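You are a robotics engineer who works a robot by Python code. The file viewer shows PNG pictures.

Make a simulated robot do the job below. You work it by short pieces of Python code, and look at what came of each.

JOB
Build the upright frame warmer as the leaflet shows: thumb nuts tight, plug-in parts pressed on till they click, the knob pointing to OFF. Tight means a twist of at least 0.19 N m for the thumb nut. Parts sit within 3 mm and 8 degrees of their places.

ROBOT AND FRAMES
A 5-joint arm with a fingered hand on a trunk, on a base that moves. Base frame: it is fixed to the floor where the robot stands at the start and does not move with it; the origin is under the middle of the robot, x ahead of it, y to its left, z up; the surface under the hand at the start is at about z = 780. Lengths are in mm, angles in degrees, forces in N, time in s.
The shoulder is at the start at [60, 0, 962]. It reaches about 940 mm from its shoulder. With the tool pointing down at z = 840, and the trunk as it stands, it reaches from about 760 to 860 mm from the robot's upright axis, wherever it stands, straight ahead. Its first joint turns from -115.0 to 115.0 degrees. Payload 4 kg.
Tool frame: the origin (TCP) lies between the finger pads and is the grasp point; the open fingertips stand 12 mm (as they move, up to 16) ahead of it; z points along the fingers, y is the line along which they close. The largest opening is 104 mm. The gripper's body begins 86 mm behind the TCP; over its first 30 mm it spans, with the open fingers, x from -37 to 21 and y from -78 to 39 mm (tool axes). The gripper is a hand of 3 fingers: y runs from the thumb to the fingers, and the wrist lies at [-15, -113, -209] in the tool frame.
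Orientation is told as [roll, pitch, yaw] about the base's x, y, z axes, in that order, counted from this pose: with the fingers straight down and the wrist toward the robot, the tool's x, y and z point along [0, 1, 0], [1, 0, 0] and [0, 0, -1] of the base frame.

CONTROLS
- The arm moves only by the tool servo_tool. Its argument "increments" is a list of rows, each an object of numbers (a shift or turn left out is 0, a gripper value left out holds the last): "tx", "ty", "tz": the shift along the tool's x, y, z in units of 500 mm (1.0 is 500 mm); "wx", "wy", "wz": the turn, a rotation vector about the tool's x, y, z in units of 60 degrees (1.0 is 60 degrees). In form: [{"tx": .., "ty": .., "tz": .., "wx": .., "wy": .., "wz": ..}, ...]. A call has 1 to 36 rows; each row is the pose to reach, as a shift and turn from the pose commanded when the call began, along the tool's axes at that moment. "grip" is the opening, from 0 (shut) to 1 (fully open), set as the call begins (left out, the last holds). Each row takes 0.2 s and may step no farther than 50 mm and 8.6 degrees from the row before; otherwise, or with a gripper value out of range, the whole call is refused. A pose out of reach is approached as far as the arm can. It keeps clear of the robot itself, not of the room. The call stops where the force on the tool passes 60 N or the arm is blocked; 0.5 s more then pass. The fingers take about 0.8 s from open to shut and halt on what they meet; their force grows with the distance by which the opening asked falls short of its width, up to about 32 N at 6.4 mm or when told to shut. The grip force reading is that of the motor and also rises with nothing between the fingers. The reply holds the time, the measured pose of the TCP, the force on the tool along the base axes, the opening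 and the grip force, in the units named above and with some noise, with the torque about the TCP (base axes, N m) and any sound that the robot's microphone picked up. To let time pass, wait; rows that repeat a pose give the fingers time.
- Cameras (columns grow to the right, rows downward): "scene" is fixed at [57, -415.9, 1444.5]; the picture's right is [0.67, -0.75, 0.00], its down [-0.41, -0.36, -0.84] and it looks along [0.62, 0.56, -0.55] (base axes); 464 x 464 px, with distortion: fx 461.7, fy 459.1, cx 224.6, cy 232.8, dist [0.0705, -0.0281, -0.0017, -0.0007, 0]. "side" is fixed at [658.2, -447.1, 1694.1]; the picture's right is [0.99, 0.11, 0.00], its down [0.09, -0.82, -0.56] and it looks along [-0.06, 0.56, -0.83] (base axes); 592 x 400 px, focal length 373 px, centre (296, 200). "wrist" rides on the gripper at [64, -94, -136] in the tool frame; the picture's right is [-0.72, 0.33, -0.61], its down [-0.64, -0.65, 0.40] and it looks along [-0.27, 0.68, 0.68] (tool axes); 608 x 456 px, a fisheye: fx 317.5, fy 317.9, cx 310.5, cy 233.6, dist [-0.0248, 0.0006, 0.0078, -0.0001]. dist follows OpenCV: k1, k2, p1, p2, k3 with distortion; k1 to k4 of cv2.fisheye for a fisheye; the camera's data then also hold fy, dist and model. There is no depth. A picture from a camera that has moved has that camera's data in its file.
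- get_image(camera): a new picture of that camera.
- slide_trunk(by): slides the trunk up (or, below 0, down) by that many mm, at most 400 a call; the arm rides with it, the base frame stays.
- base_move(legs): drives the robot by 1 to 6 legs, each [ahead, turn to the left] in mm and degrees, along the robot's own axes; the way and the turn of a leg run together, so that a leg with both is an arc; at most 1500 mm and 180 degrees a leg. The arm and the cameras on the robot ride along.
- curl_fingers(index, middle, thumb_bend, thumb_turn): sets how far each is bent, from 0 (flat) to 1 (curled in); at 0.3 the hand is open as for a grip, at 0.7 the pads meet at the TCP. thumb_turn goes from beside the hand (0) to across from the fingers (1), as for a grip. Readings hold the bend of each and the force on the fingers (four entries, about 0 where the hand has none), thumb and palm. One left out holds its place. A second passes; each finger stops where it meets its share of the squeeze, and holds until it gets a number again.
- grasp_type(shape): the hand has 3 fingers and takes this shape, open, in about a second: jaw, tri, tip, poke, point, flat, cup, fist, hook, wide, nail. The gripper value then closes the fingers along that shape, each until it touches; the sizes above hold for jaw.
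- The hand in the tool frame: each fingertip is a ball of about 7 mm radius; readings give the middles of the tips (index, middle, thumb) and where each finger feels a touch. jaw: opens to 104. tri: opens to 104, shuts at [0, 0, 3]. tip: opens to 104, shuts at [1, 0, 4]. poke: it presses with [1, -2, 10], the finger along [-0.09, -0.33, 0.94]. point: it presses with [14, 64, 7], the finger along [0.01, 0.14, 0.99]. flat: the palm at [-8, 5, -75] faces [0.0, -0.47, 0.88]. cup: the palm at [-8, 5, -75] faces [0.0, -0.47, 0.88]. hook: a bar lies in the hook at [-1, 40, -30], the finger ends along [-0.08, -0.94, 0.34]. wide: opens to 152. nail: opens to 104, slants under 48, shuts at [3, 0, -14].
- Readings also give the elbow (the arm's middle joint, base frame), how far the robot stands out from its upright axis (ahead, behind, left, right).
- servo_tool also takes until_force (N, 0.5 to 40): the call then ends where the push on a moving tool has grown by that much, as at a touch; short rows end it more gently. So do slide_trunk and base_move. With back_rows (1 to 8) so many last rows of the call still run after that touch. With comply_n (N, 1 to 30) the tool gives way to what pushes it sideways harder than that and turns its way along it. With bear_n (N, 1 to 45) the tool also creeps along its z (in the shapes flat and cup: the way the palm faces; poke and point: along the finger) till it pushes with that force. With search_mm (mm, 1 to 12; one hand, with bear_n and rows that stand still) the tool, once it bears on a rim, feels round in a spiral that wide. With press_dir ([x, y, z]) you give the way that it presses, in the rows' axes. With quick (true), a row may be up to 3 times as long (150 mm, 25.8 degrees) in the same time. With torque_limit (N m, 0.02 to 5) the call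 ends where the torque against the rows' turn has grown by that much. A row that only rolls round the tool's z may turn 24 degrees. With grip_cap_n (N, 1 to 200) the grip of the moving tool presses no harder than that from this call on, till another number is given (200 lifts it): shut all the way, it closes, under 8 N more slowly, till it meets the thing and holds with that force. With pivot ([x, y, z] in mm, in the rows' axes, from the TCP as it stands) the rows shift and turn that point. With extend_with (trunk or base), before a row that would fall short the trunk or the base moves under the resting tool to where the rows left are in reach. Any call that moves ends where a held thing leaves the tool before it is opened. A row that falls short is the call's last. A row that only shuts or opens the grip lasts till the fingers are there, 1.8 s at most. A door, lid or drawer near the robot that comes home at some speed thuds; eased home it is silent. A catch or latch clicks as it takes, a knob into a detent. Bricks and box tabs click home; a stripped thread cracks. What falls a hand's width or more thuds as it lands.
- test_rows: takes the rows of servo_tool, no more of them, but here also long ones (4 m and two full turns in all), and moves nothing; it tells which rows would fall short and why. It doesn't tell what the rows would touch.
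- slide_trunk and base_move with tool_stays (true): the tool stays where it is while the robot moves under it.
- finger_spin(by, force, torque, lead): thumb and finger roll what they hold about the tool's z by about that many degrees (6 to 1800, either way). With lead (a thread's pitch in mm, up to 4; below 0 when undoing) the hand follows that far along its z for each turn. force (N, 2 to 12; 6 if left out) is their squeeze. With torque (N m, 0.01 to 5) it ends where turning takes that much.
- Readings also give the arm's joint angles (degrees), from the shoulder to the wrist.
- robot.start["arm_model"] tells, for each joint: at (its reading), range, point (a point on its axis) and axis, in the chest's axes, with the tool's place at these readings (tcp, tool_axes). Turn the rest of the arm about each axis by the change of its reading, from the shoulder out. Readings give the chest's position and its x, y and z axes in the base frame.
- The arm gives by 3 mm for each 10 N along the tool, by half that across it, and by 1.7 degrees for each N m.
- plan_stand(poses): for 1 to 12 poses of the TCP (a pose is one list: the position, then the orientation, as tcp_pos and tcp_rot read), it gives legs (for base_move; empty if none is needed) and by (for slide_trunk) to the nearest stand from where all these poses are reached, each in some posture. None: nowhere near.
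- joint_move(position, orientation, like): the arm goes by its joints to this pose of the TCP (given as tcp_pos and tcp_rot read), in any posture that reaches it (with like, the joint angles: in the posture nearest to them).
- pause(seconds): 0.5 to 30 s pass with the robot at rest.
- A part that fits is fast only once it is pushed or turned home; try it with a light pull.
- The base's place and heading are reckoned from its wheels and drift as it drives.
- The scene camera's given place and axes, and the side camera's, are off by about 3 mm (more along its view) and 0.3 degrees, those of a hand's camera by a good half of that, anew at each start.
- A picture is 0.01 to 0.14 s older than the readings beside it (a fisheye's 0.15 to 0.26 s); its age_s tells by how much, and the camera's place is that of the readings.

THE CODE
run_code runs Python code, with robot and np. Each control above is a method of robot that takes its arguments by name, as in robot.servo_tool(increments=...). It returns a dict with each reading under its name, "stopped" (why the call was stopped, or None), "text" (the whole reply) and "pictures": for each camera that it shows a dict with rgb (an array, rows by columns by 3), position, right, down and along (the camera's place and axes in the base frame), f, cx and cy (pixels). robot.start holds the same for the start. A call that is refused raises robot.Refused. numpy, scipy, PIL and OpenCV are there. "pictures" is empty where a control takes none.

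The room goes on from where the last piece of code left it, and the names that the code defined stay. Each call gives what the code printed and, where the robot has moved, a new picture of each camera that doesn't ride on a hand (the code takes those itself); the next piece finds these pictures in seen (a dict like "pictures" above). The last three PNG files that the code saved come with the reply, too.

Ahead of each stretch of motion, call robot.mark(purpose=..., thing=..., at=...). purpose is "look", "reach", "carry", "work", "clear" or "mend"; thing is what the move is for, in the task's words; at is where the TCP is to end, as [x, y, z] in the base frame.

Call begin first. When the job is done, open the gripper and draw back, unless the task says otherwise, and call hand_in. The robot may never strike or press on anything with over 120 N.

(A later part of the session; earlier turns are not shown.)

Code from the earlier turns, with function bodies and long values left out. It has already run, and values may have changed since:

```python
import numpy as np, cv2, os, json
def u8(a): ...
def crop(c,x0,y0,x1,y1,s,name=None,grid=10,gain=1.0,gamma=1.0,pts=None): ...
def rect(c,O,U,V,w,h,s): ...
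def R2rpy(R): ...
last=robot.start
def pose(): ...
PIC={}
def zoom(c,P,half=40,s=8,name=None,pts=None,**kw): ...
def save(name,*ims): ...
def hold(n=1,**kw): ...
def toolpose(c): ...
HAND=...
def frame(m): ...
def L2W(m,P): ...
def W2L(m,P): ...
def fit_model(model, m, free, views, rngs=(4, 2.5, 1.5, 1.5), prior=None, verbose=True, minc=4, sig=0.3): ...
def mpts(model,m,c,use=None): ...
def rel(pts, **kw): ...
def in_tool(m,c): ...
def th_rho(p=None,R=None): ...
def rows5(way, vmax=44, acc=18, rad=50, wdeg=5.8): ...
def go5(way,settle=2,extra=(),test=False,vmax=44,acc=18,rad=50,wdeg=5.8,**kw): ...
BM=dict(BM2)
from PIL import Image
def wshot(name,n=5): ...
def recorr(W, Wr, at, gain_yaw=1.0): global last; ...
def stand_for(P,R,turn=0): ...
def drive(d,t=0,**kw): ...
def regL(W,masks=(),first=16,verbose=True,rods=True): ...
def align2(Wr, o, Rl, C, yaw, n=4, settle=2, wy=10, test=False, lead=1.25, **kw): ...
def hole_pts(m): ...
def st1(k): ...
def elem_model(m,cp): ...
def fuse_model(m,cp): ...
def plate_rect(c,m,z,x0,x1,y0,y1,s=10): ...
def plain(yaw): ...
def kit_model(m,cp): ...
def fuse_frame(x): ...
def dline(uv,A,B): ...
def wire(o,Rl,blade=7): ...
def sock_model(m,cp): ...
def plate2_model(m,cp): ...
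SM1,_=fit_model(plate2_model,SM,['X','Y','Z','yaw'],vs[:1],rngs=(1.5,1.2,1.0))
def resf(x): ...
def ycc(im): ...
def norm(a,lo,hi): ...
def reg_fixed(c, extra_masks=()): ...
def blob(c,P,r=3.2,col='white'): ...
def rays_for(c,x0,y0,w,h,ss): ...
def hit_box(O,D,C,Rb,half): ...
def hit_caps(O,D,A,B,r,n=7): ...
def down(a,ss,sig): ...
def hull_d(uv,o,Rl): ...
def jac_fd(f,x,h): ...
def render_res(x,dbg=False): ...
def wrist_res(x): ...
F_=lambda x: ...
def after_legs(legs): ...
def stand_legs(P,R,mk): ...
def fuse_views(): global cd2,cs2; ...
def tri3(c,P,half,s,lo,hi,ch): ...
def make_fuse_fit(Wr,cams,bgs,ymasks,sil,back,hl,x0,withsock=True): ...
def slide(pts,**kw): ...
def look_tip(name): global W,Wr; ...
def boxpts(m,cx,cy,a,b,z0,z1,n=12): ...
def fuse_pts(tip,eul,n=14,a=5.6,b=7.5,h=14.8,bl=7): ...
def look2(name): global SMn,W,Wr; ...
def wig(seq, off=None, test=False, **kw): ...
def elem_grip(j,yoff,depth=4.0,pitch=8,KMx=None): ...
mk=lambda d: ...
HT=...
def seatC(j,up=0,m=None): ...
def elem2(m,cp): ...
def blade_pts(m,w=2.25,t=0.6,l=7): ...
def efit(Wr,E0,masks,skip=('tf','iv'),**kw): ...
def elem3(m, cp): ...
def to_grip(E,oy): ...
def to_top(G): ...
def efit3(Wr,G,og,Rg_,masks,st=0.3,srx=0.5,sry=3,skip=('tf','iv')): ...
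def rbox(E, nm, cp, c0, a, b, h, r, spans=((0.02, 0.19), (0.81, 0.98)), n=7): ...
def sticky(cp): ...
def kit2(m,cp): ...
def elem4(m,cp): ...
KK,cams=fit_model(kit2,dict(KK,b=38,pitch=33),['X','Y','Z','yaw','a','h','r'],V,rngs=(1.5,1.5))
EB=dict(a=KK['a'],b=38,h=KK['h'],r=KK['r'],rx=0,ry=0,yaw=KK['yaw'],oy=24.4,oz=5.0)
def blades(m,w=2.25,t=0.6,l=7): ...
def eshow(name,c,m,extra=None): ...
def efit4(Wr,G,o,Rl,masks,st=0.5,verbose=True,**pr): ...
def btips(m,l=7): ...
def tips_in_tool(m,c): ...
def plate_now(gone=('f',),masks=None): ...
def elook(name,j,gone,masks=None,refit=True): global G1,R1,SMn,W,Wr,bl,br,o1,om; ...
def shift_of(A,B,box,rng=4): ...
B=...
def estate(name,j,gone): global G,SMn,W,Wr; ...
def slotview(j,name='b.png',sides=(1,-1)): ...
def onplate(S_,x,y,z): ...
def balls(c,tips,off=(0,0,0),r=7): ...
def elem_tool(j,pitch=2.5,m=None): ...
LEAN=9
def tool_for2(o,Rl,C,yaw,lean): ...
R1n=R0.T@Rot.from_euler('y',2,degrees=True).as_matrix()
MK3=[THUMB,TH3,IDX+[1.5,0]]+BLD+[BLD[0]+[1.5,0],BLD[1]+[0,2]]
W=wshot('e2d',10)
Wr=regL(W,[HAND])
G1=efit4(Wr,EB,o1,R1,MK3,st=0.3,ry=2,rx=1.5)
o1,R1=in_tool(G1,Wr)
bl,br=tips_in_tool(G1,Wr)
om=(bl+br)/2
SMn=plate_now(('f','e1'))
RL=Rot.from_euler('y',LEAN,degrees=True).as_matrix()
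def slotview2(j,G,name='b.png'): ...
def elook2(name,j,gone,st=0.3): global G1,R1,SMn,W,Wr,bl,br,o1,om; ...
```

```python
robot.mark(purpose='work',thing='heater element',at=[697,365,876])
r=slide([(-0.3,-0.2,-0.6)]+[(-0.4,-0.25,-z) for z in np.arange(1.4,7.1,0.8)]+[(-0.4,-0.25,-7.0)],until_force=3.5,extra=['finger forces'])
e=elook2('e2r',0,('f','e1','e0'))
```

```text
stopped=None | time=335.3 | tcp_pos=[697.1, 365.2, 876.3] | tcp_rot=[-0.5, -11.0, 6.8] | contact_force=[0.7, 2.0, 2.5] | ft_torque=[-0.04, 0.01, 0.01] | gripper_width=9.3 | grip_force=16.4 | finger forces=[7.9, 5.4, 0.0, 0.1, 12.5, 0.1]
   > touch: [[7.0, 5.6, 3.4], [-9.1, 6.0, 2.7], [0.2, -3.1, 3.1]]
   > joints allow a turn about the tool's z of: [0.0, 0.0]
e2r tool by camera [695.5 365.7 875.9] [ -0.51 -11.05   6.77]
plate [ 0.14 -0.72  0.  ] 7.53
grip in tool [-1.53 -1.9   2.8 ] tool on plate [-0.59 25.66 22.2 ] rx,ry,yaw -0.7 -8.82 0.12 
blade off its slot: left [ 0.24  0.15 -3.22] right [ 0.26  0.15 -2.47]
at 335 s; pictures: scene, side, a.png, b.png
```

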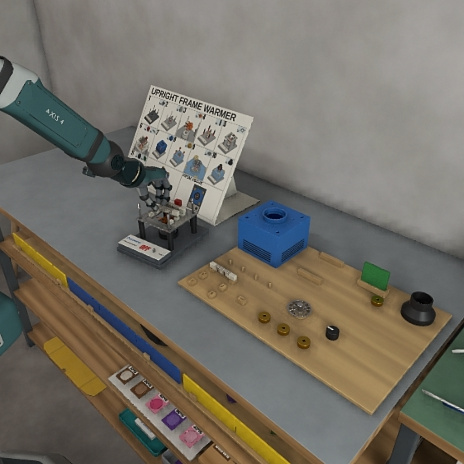

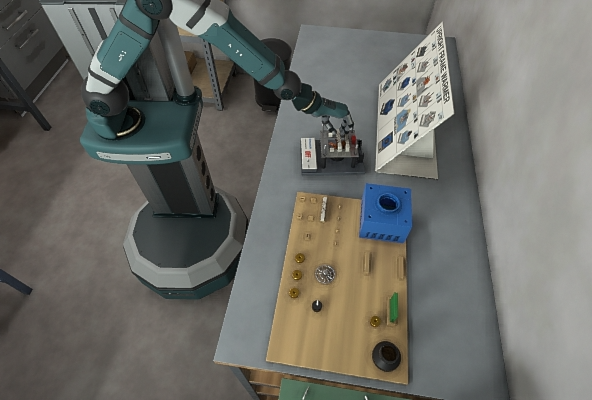

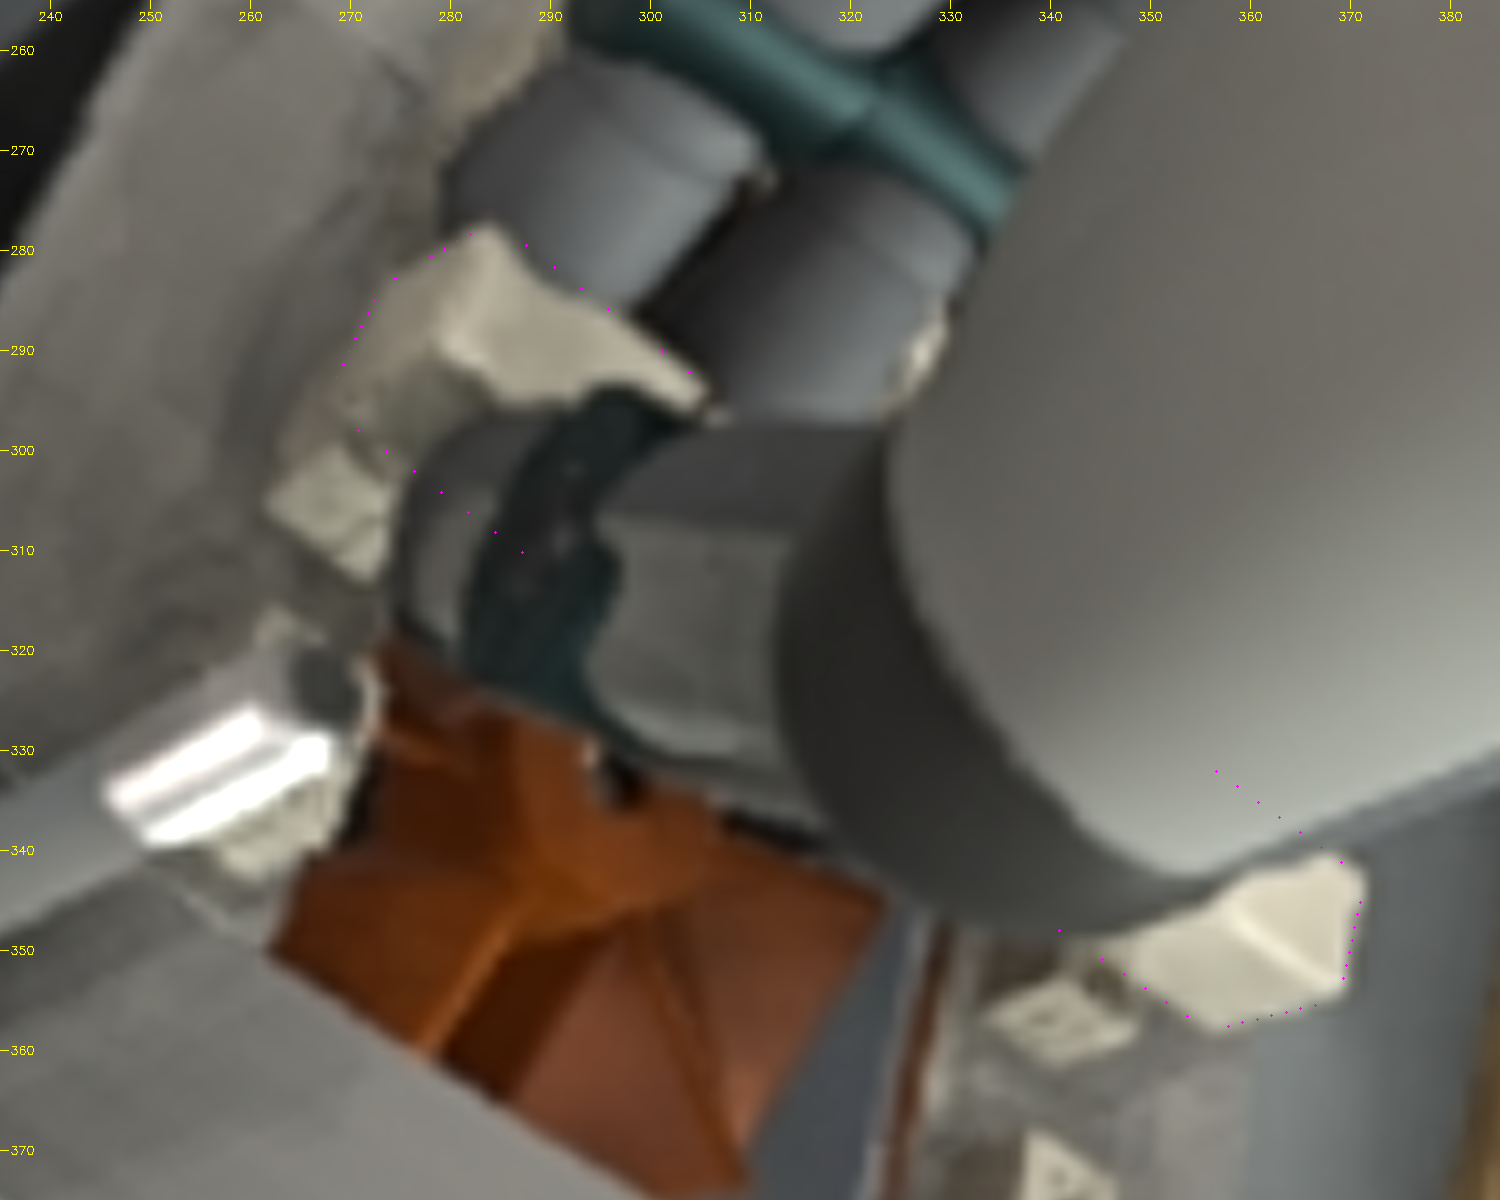

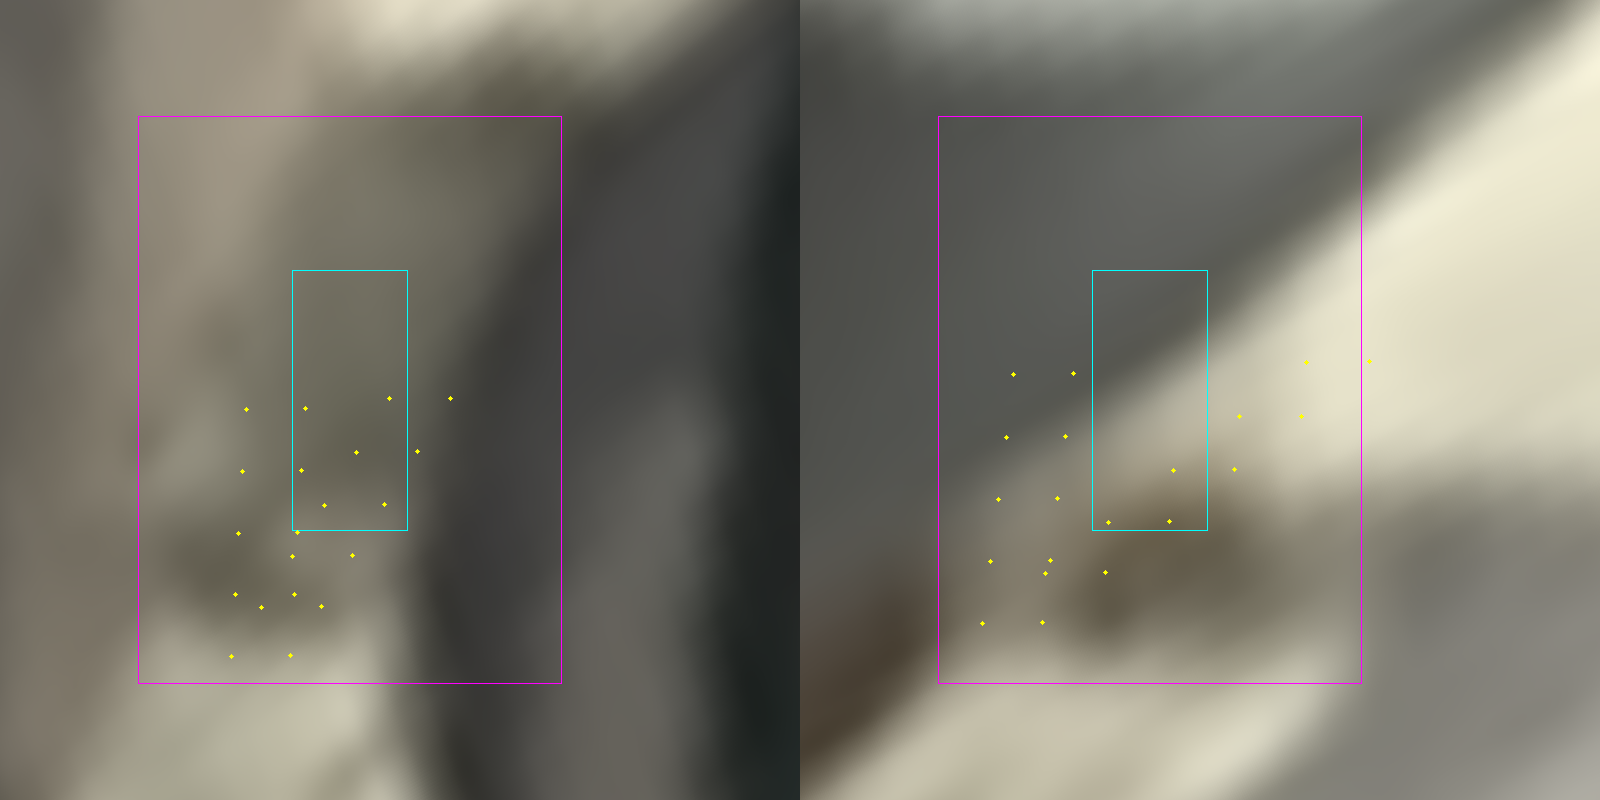

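```python
robot.mark(purpose='clear',thing='heater element',at=[697,365,890])
r=slide([(0,0.2,0.5),(0,0.3,2.0),(0,0.3,5),(0,0.3,10),(0,0.3,14),(0,0.3,15),(0,0.3,15)],grip=0.16,extra=['finger forces','fingertips'])
W=wshot('e2s',10); Wr=regL(W,[HAND],first=8,verbose=False)
save('a.png',crop(Wr,215,255,385,395,10,gain=1.2))
```

```text
stopped=None | time=337.5 | tcp_pos=[696.0, 365.3, 889.9] | tcp_rot=[-0.5, -11.1, 6.8] | contact_force=[0.1, -0.2, -0.6] | ft_torque=[0.02, 0.02, 0.01] | gripper_width=16.1 | grip_force=0.0 | finger forces=[0.0, 0.2, 0.0, 0.0, 0.1, 0.1] | fingertips=[[8.6, 14.7, 4.0], [-7.6, 15.2, 4.0], [-0.2, -16.1, 2.4]]
   > joints allow a turn about the tool's z of: [0.0, 0.0]
e2s tool by camera [696.3 364.8 889.2] [ -0.42 -11.05   6.78]
at 338 s; pictures: scene, side, a.png
```

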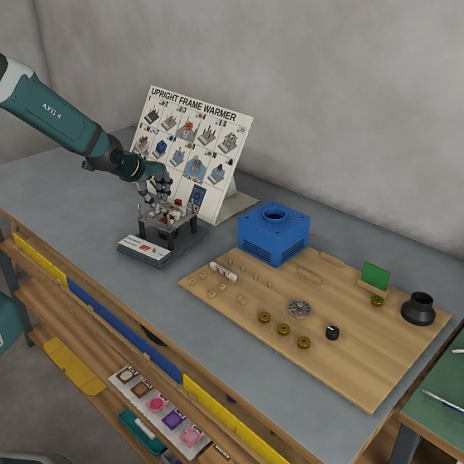

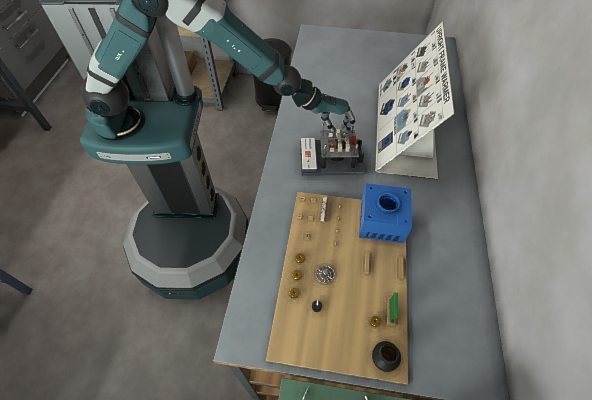

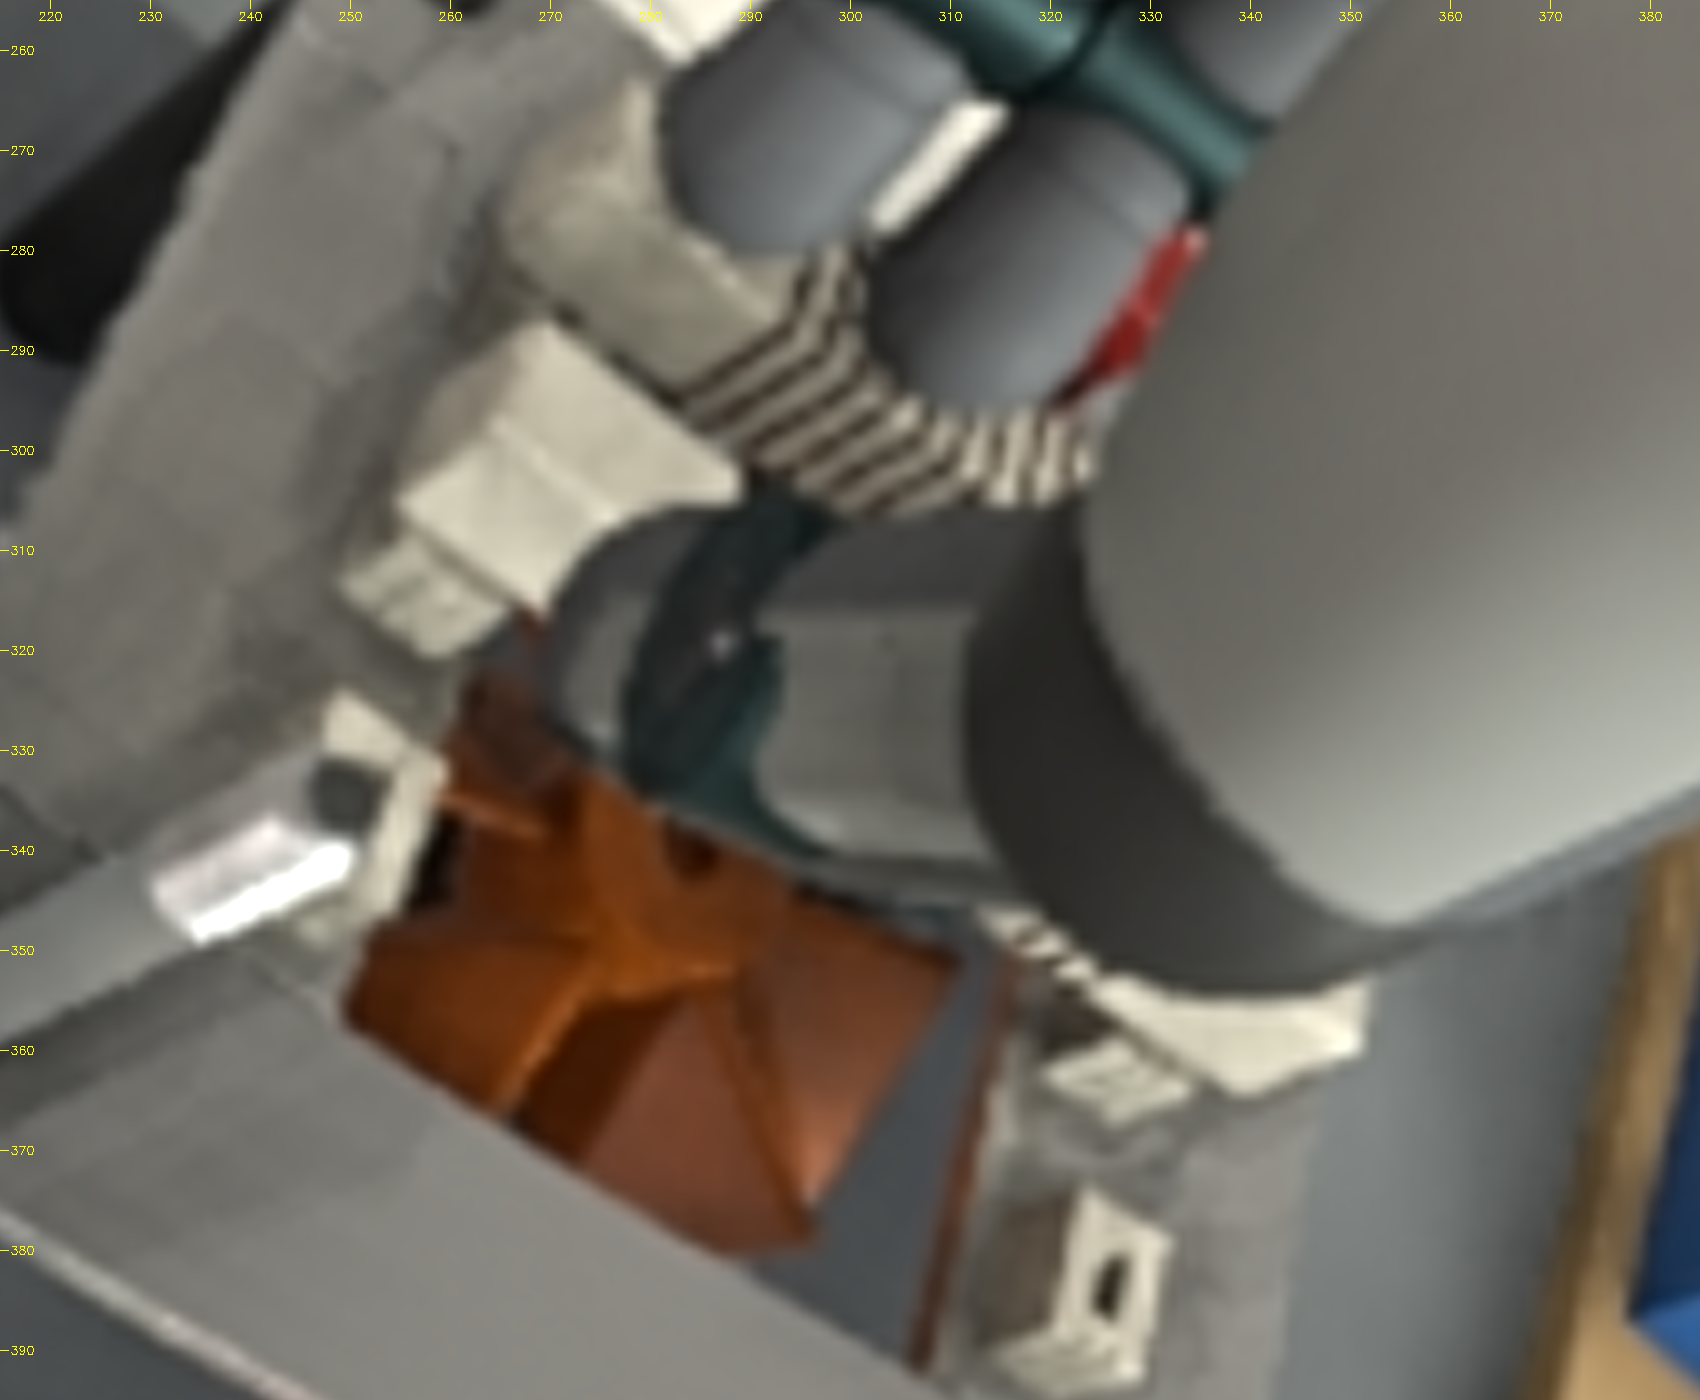

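```python
SMn=plate_now(('f','e1','e0'))
E0=dict(EB,oy=0,oz=0,rx=0,ry=0,yaw=SMn['yaw']); E0['X'],E0['Y'],E0['Z']=L2W(SMn,np.array([0,0,21.0]))
THO=np.array([(268,325),(270,312),(278,304),(292,301),(322,303),(330,280),(400,255),(400,335),(356,354),(338,357),(315,350),(290,342)])
m,_=fit_model(elem4,E0,['X','Y','Z','rx','ry'],[dict(cam=Wr,masks=[THO])],rngs=(3,2,1.5),prior=dict(X=(E0['X'],1),Y=(E0['Y'],0.5)))
print(W2L(SMn,np.array([m['X'],m['Y'],m['Z']])))
t=W2L(SMn,toolpose(Wr)[0]); print(t)
dv=np.array([-13.5,0.5,32.5])-t
robot.mark(purpose='work',thing='heater element',at=[float(v) for v in L2W(SMn,np.array([-13.5,0.5,26])).round()])
r=slide([dv*[0.25,0.25,0],dv*[0.7,0.7,0.2],dv*[0.95,0.95,0.6],dv])
r=slide([(0,0,-z) for z in np.arange(2,15,1.5)],until_force=12,extra=['finger forces'])
W=wshot('e2t',10); Wr=regL(W,[HAND],first=8,verbose=False); print(W2L(SMn,toolpose(Wr)[0]))
save('a.png',crop(Wr,215,225,385,385,9,gain=1.2))
```

```text
plate [ 0.46 -0.75  0.  ] 7.29
{'X': '698.36±0.50', 'Y': '340.47±0.19', 'Z': '876.34±0.39', 'rx': '0.12±0.27', 'ry': '-0.91±2.81'}
  view n 41 med 0.1 adj [0. 0. 0. 0. 0. 0.]
[-0.16364641 -0.04360202 21.77111886]
[-0.43485665 25.75204955 35.83440938]
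stopped=None | time=338.9 | tcp_pos=[686.1, 342.0, 886.6] | tcp_rot=[-1.6, -11.3, 6.0] | contact_force=[-0.6, -0.2, -1.0] | ft_torque=[0.01, -0.02, 0.0] | gripper_width=16.1 | grip_force=0.0
   > joints allow a turn about the tool's z of: [0.0, 0.0]
stopped=stopped in row 9: the force on the tool changed by as much as was asked; the commanded pose now lies on the row's line, as far along as the tool got | time=341.2 | tcp_pos=[686.6, 342.2, 882.7] | tcp_rot=[-1.2, -12.1, 5.7] | contact_force=[-0.4, -0.5, 3.6] | ft_torque=[0.01, -0.07, 0.0] | gripper_width=14.5 | grip_force=0.0 | finger forces=[3.2, 0.1, 0.1, 0.1, 0.1, 0.0]
   > touch: [[14.1, 16.9, 12.1], -, -]
   > joints allow a turn about the tool's z of: [0.0, 0.0]
   > heard: snap
   > stopped in row 9: the force on the tool changed by as much as was asked; the commanded pose now lies on the row's line, as far along as the tool got
e2t tool by camera [686.5 342.8 882.7] [ -1.24 -12.08   5.72]
[-12.59345402   4.4008779   28.29101433]
at 341 s; pictures: scene, side, a.png
```

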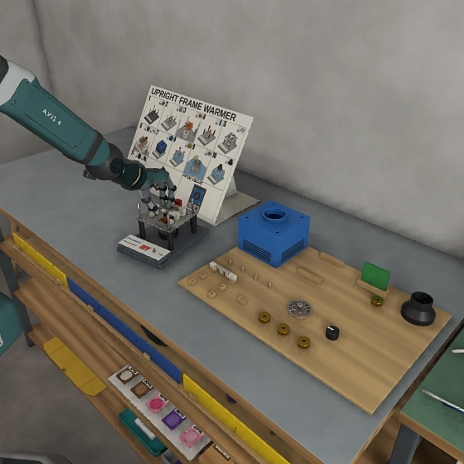

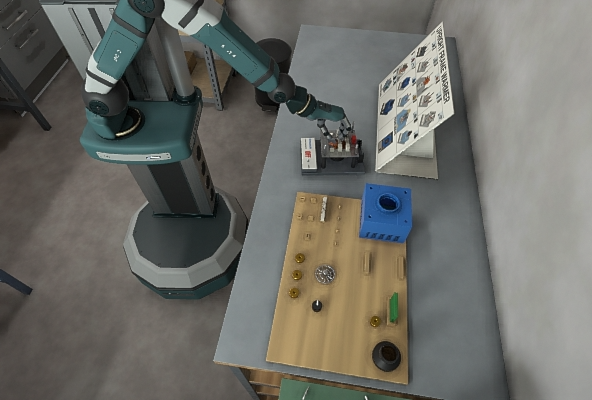

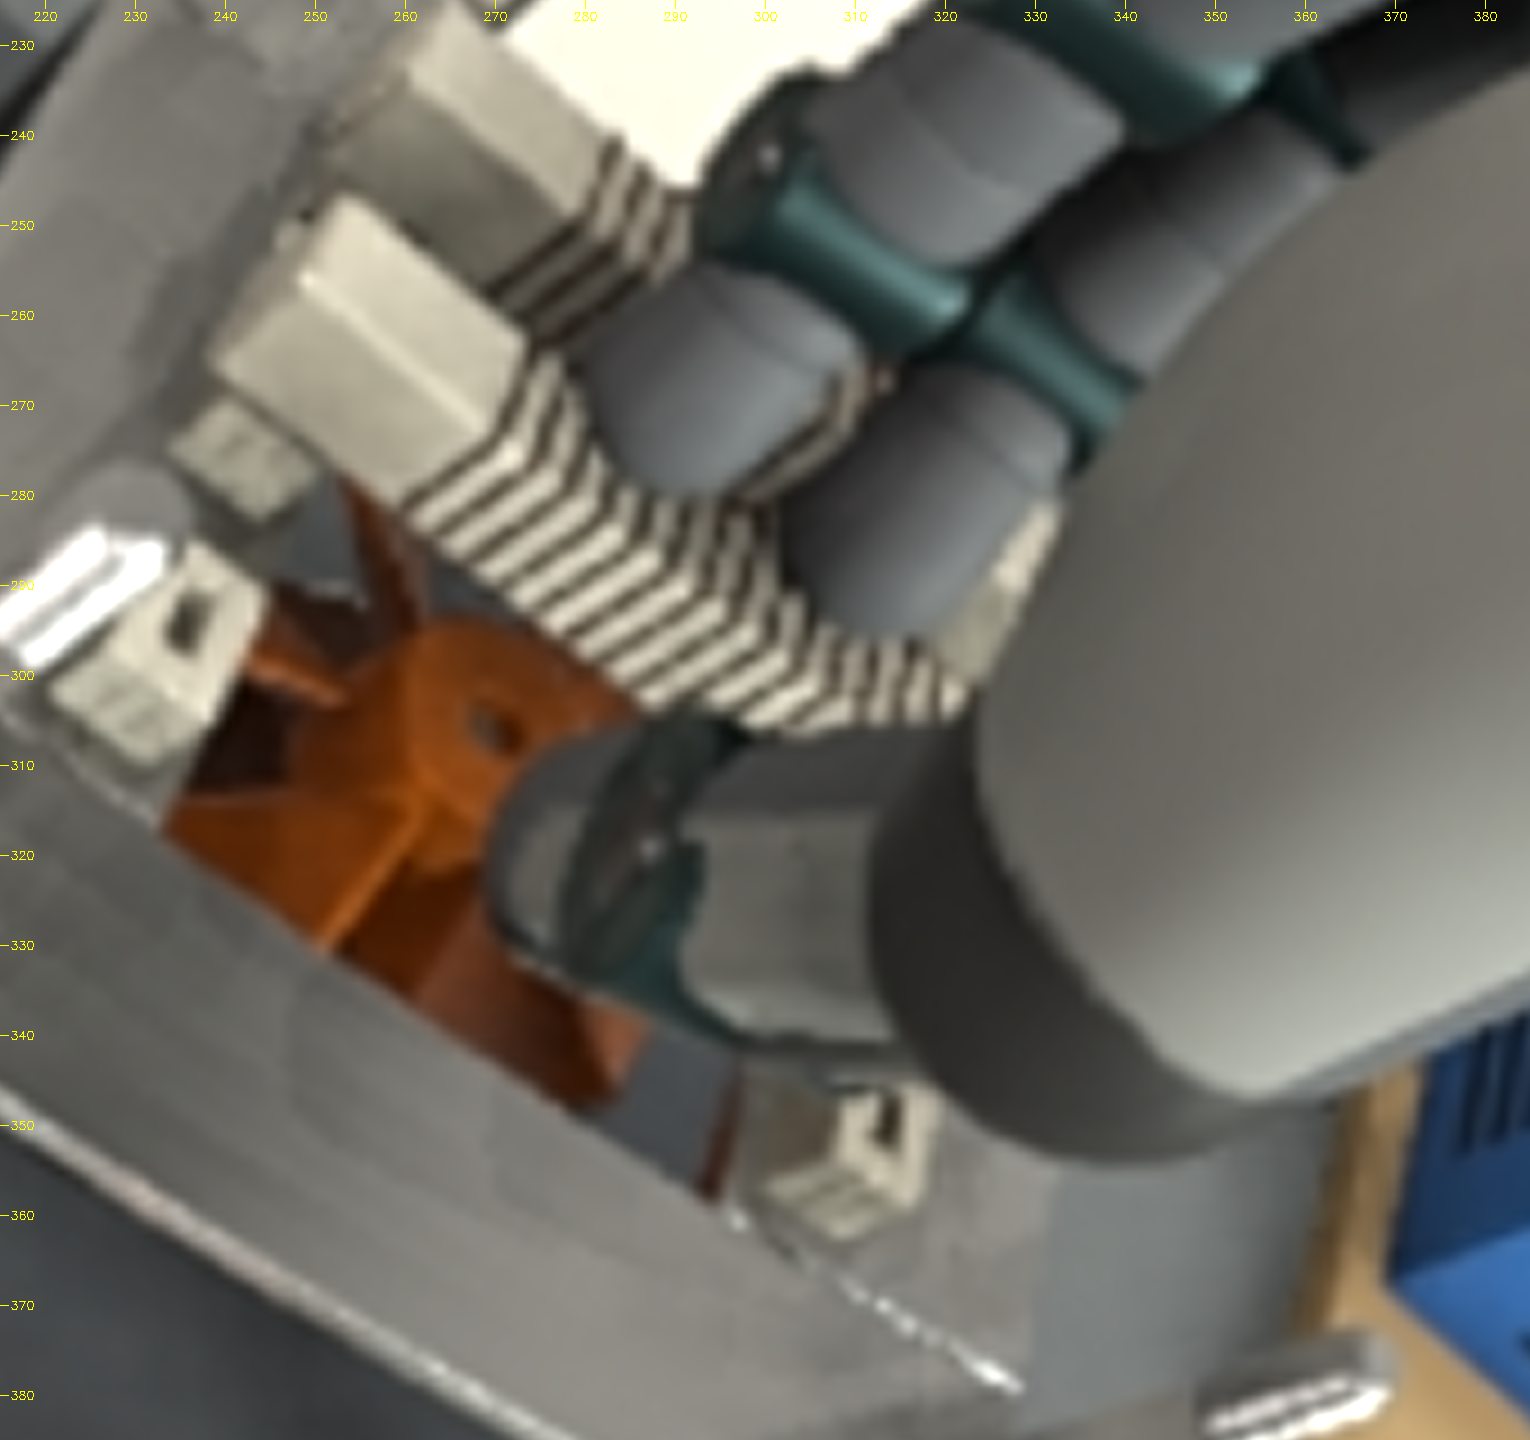

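```python
recorr(W,Wr,pose()[0])
Rg=elem_tool(2)[1]; Pg=L2W(KK,np.array([33+1.0,23.8,-1.2]))
d,x,H0,S2=stand_for(Pg+[0,0,45],Rg); print(Pg,d,x,H0,S2)
robot.mark(purpose='reach',thing='heater element',at=[float(v) for v in Pg.round()])
p,_=pose(); t0=th_rho()
print(W2L(BM,H0))
```

```text
recorr by [-1.02  0.44  0.  ] -0.07  total at 700,200: [ 0.3 -5.6 -0. ] -0.57
[672.10883733 152.54490634 809.53402761] 118.06045493245938 [39.5 -0. ] [661.7147529  270.14692174 854.53402761] [  74.09655101  164.8790741  1033.7       ]
[-45.51669453 -65.37956797  57.7433938 ]
at 341 s; pictures: none, as the robot has not moved
```

```python
r=go5([[p[0]-3,p[1],905,t0[0]-2,t0[1]*0.7],[p[0]-18,p[1]-35,925,41,0]],settle=0,rad=15)
r=drive(d)
W=wshot('e3h',10); Wr=regL(W,[HT]); recorr(W,Wr,L2W(KK,np.zeros(3)))
K3,_=fit_model(kit2,dict(KK,gone=('e1','e2')),['X','Y','yaw'],[dict(cam=Wr,masks=[HT])])
Image.fromarray(u8(W['rgb'])).resize((1216,912)).save('c.png')
save('a.png',zoom(Wr,L2W(SM1,np.array([12,0,12.])),55,8),zoom(Wr,L2W(KK,np.array([33,0,0.])),55,8,pts=mpts(kit2,K3,Wr)))
```

```text
stopped=None | time=342.7 | tcp_pos=[667.9, 307.8, 923.6] | tcp_rot=[-0.3, -3.9, 1.13] | contact_force=[-0.7, 0.2, 0.5] | ft_torque=[0.01, 0.02, -0.02] | gripper_width=16.5 | grip_force=0.0
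   > joints allow a turn about the tool's z of: [0.0, 0.0]
stopped=None | time=344.2 | tcp_pos=[678.2, 189.1, 922.4] | tcp_rot=[-0.3, -3.9, 1.13] | contact_force=[0.0, -0.3, -0.1] | ft_torque=[-0.01, -0.03, 0.04] | gripper_width=16.5 | grip_force=0.1 | robot x, y, heading=[63.8, 222.7, -84.4]
shoulder [  72.8  165.  1031.9]
e3h tool by camera [678.  189.2 923.1] [-0.24 -3.78  1.14]
regL {'leaf': 36, 'panel': 15} med 0.02 adj [ 0.63  0.59  1.13 -0.1   0.05  0.21] sd [0.05 0.03 0.11] tool [678.59 189.81 924.26] [-0.34 -3.73  1.36]
recorr by [0.76 0.25 0.  ] 0.21  total at 700,200: [ 0.8 -5.1 -0. ] -0.36
{'X': '637.09±0.11', 'Y': '129.97±0.26', 'yaw': '-2.63±0.22'}
  view n 53 med 0.1 adj [0. 0. 0. 0. 0. 0.]
at 344 s; pictures: scene, side, c.png, a.png
```

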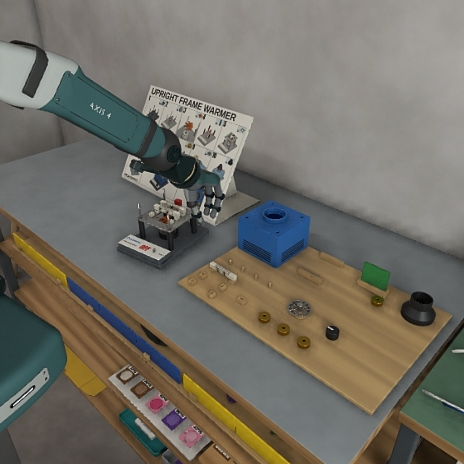

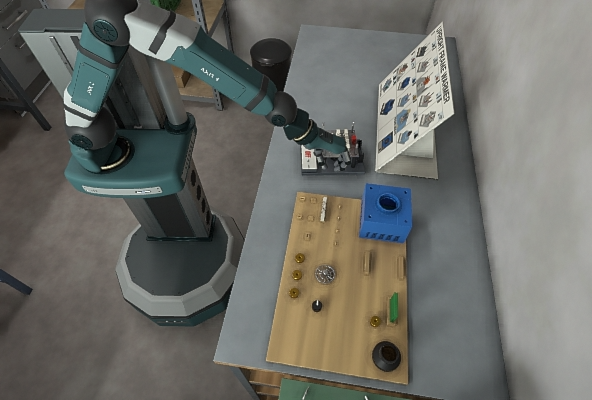

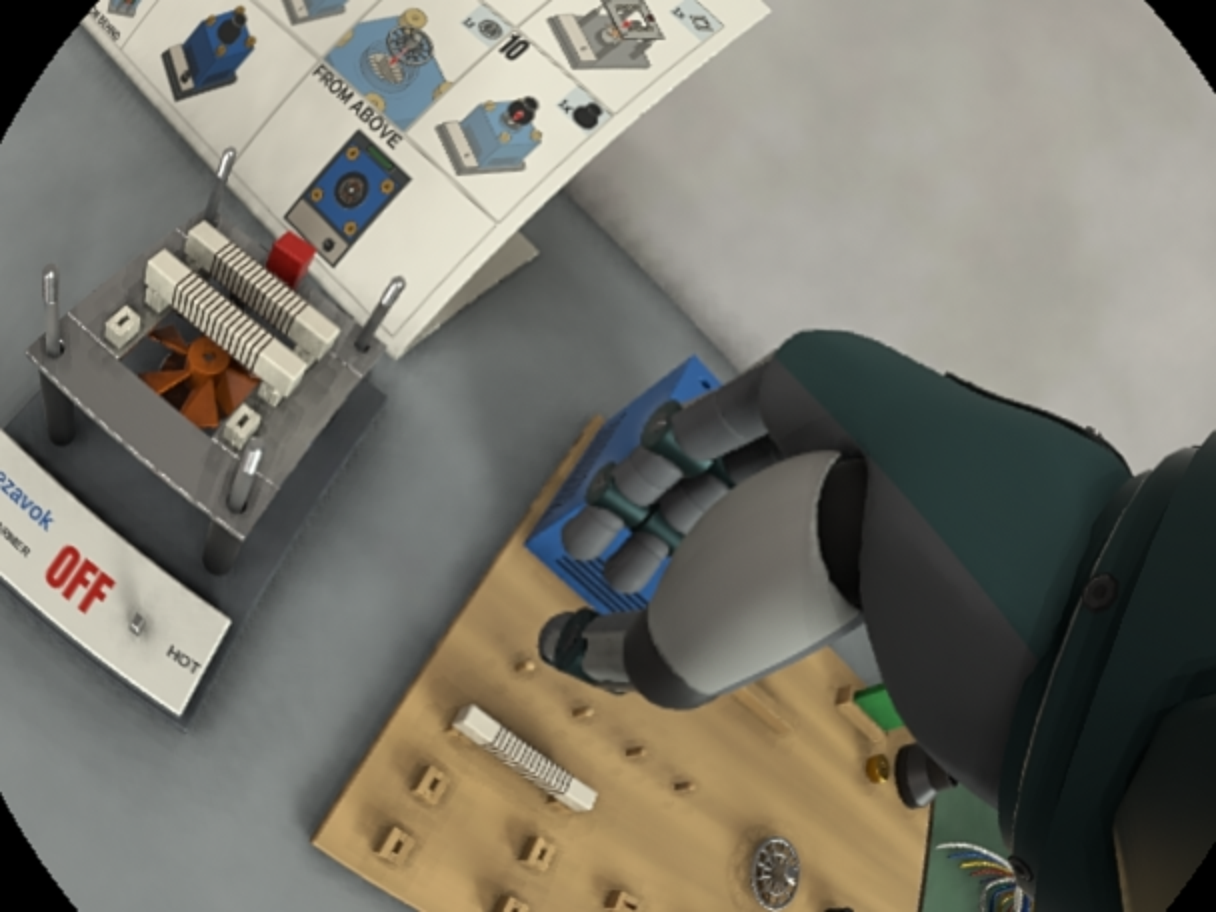

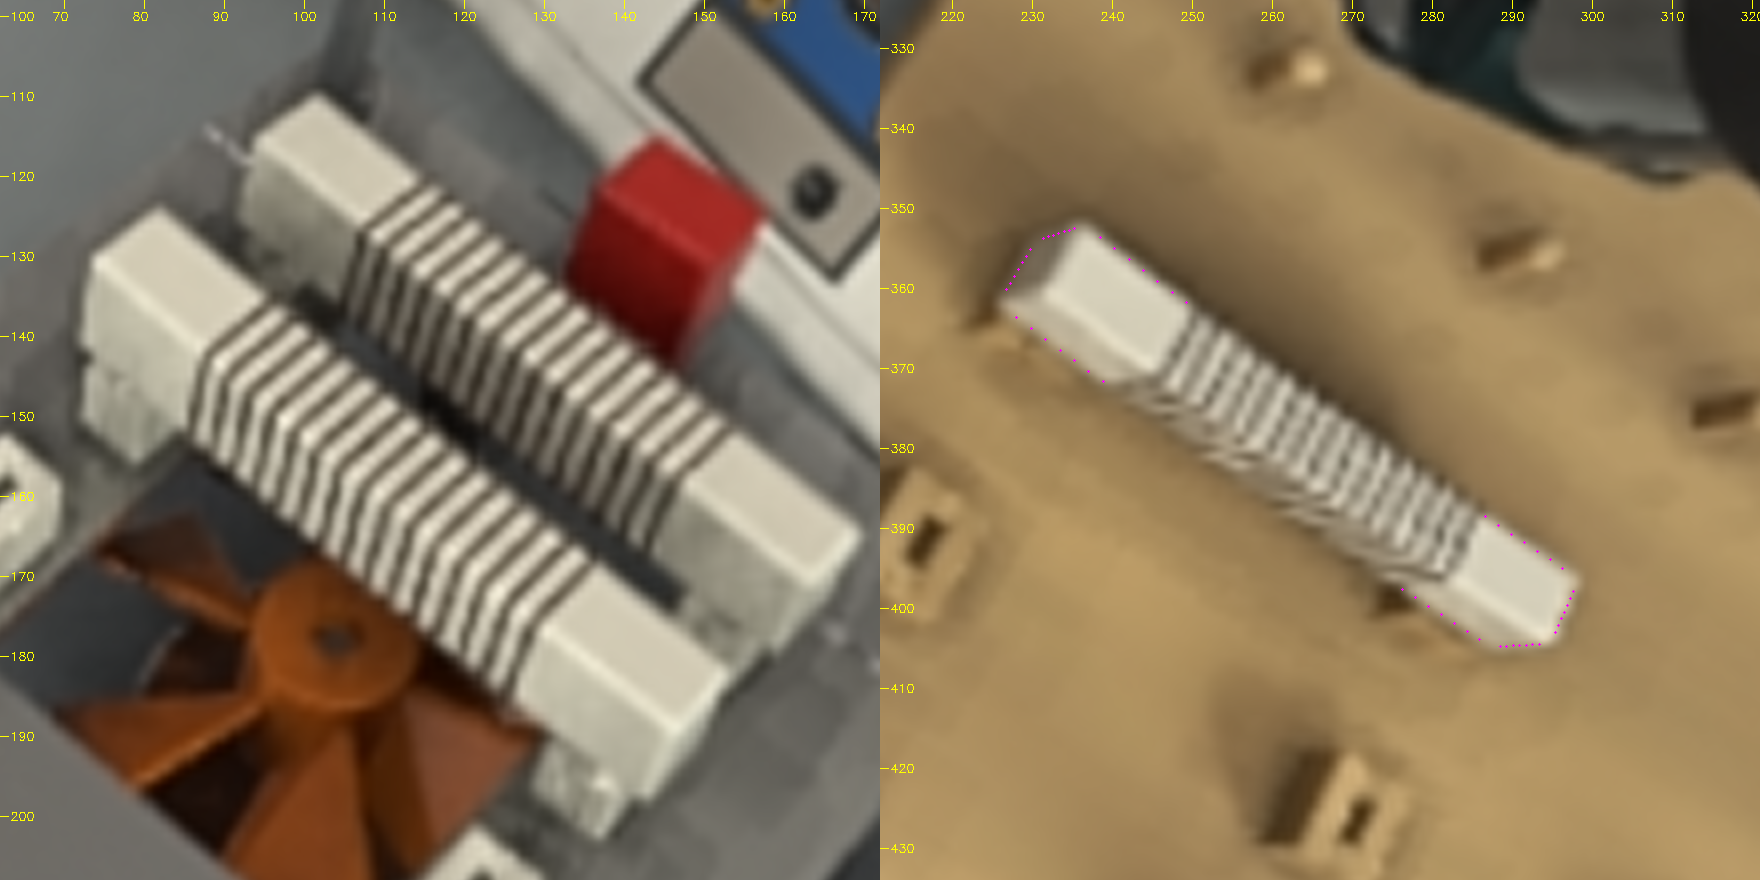

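```python
Pg=L2W(K3,np.array([33+1.2,24.0,-1.2]))
p,R=toolpose(Wr); pm,_=pose(); dP=Pg-p; dP[2]=809.6-toolpose(W)[0][2]; t0=th_rho(); print(dP,t0)
r=go5([[*(pm+dP+[0,0,30]),39.5,0],[*(pm+dP),39.5,0]],grip=0.19,vmax=30,acc=9,rad=20,extra=['fingertips','finger forces'])
W=wshot('e3l',8)
save('a.png',crop(PIC['e2l'],255,255,385,375,7),crop(W,255,255,385,375,7))
```

```text
[  -6.23414236  -37.43344659 -113.52111143] [40.90088708 -0.36034838]
stopped=None | time=346.3 | tcp_pos=[672.4, 152.2, 808.5] | tcp_rot=[-0.1, -2.4, -2.36] | contact_force=[-0.5, -0.9, -0.5] | ft_torque=[-0.03, 0.03, -0.04] | gripper_width=20.1 | grip_force=0.1 | fingertips=[[9.0, 16.6, 3.0], [-8.8, 16.7, 4.4], [-0.5, -17.9, 3.1]] | finger forces=[0.1, 0.0, 0.0, 0.1, 0.0, 0.1]
   > mean force: [-0.13, 0.21, -0.36]
   > joints allow a turn about the tool's z of: [0.0, 0.0]
e3l tool by camera [673.  151.8 810. ] [-0.11 -2.4  -2.35]
at 346 s; pictures: scene, side, a.png
```

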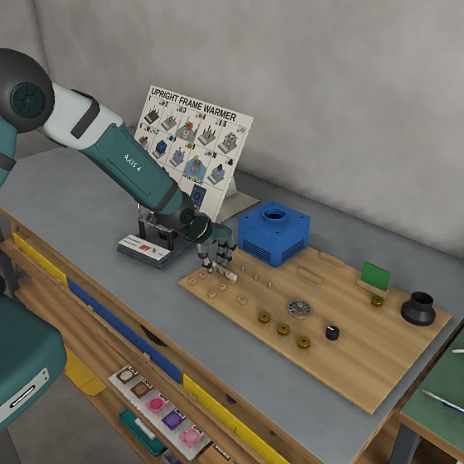

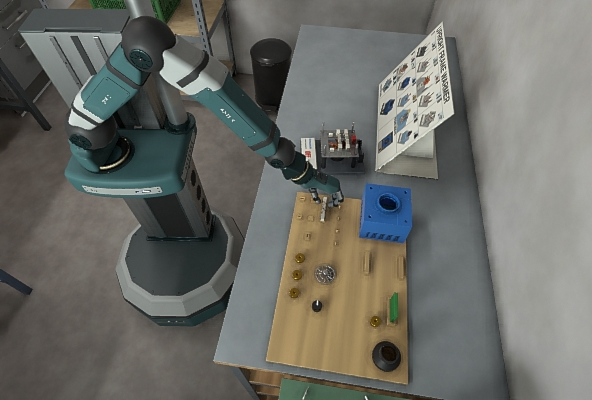

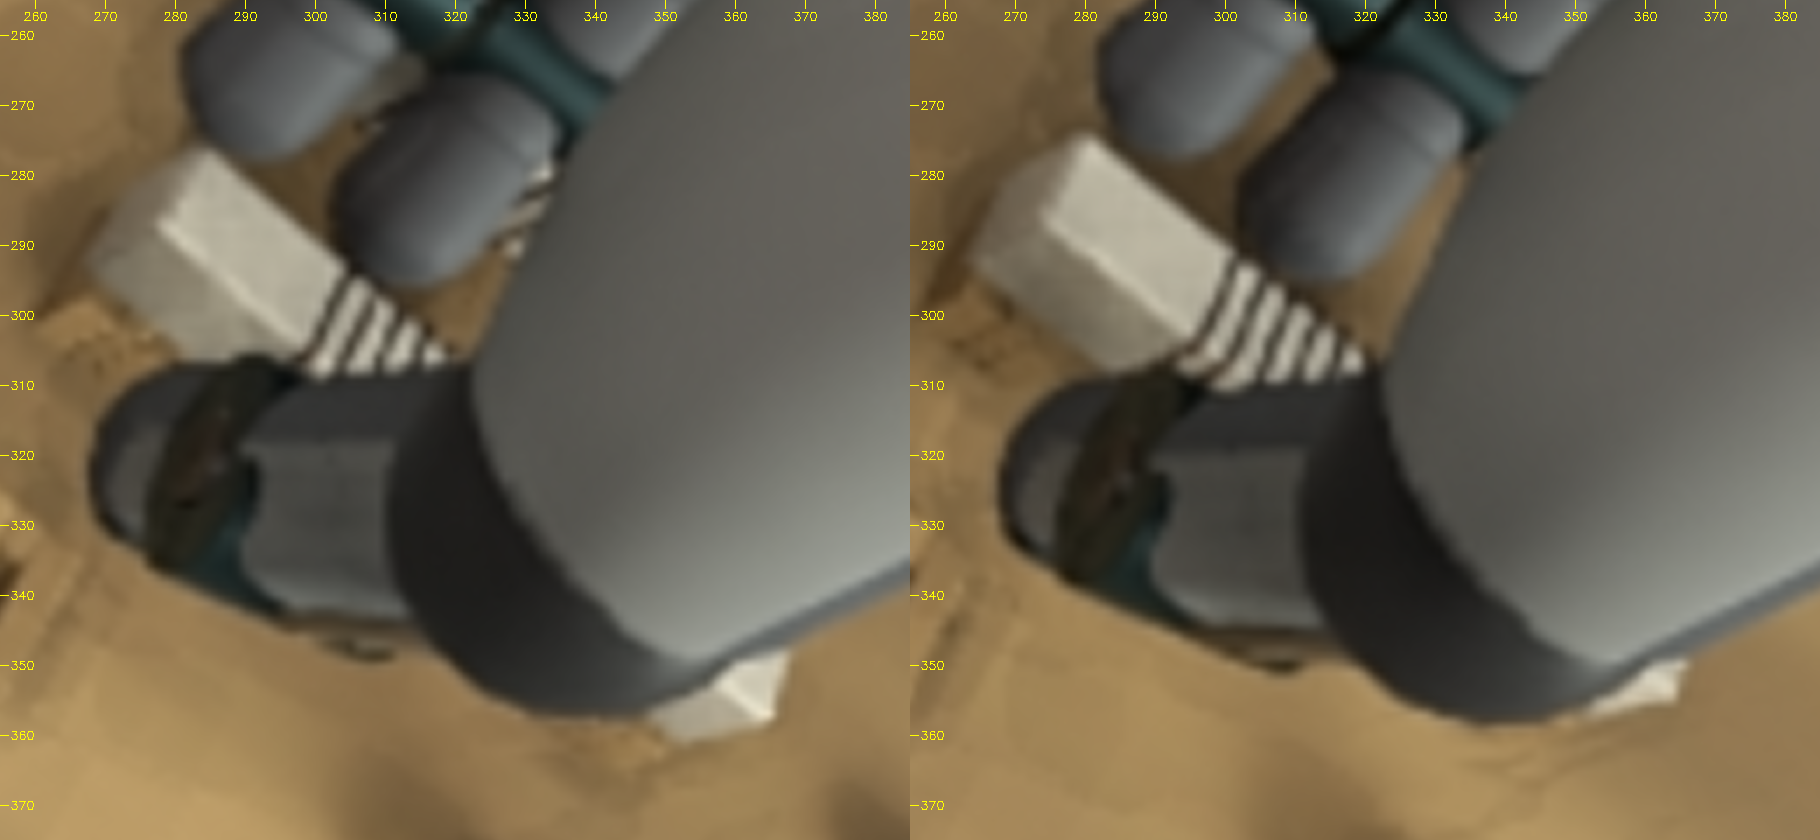

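```python
r=rel([[0,1.2,0],[0,2.3,0]])
r=hold(3,grip=0.0,grip_cap_n=16)
W=wshot('e3g',6)
save('b.png',crop(PIC['e1g'],255,255,385,375,7),crop(W,255,255,385,375,7))
assert min(r['finger forces'][0],r['finger forces'][1])>3
Pp,Rp=tool_for2(np.array([-24.,-2,17.5]),R1n,L2W(SM1,np.array([-23,0,8.13+47])),7.2,LEAN)
d,x,H0,S2=stand_for(Pp,Rp); print(Pp,R2rpy(Rp),d,x,H0)
robot.mark(purpose='carry',thing='heater element',at=[float(v) for v in (Pp-[0,0,50]).round()])
p,_=pose(); t0=th_rho()
way=[[p[0],p[1],p[2]+14,*t0],[p[0],p[1]+3,p[2]+85,t0[0]+2,t0[1]],[*H0,*x]]
rows,Q=rows5(way,44,9,25); print(Q.round(1))
```

```text
stopped=None | time=347.0 | tcp_pos=[673.5, 155.6, 810.2] | tcp_rot=[0.0, -2.4, -2.36] | contact_force=[0.7, 0.3, 0.2] | ft_torque=[0.01, 0.0, 0.02] | gripper_width=20.1 | grip_force=0.0
   > joints allow a turn about the tool's z of: [0.0, 0.0]
stopped=None | time=349.1 | tcp_pos=[673.3, 155.4, 810.3] | tcp_rot=[0.0, -2.6, -2.26] | contact_force=[-1.2, 2.8, 1.6] | ft_torque=[0.0, 0.0, 0.0] | gripper_width=4.7 | grip_force=15.8 | fingertips=[[7.7, 10.2, 4.1], [-9.2, 9.6, 3.9], [-0.3, -10.1, 3.2]] | finger forces=[6.2, 8.5, 0.1, 0.0, 15.7, 0.0]
   > mean force: [-0.41, 0.23, 0.51]
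   > touch: [[8.4, 4.5, 3.6], [-8.7, 5.2, 3.9], [-0.2, -4.7, 2.5]]
   > joints allow a turn about the tool's z of: [0.0, 0.0]
e3g tool by camera [671.4 154.  810.3] [ 0.06 -2.42 -2.15]
[670.78004939 361.88166011 927.25611068] [  0.  -11.    7.2] -107.11637765055957 [47.99999996 -0.        ] [680.58958104 255.21539811 927.25611068]
[[673.3 155.4 815.7  39.6   0. ]
 [673.3 155.7 829.9  39.8   0. ]
 [673.3 156.6 852.9  40.4   0. ]
 [673.5 160.1 884.2  41.4   0. ]
 [675.6 188.3 905.2  43.6   0. ]
 [677.7 217.  914.6  45.5   0. ]
 [679.3 237.7 921.5  46.8   0. ]
 [680.2 250.4 925.7  47.7   0. ]
 [680.6 255.2 927.3  48.   -0. ]]
at 349 s; pictures: scene, side, b.png
```

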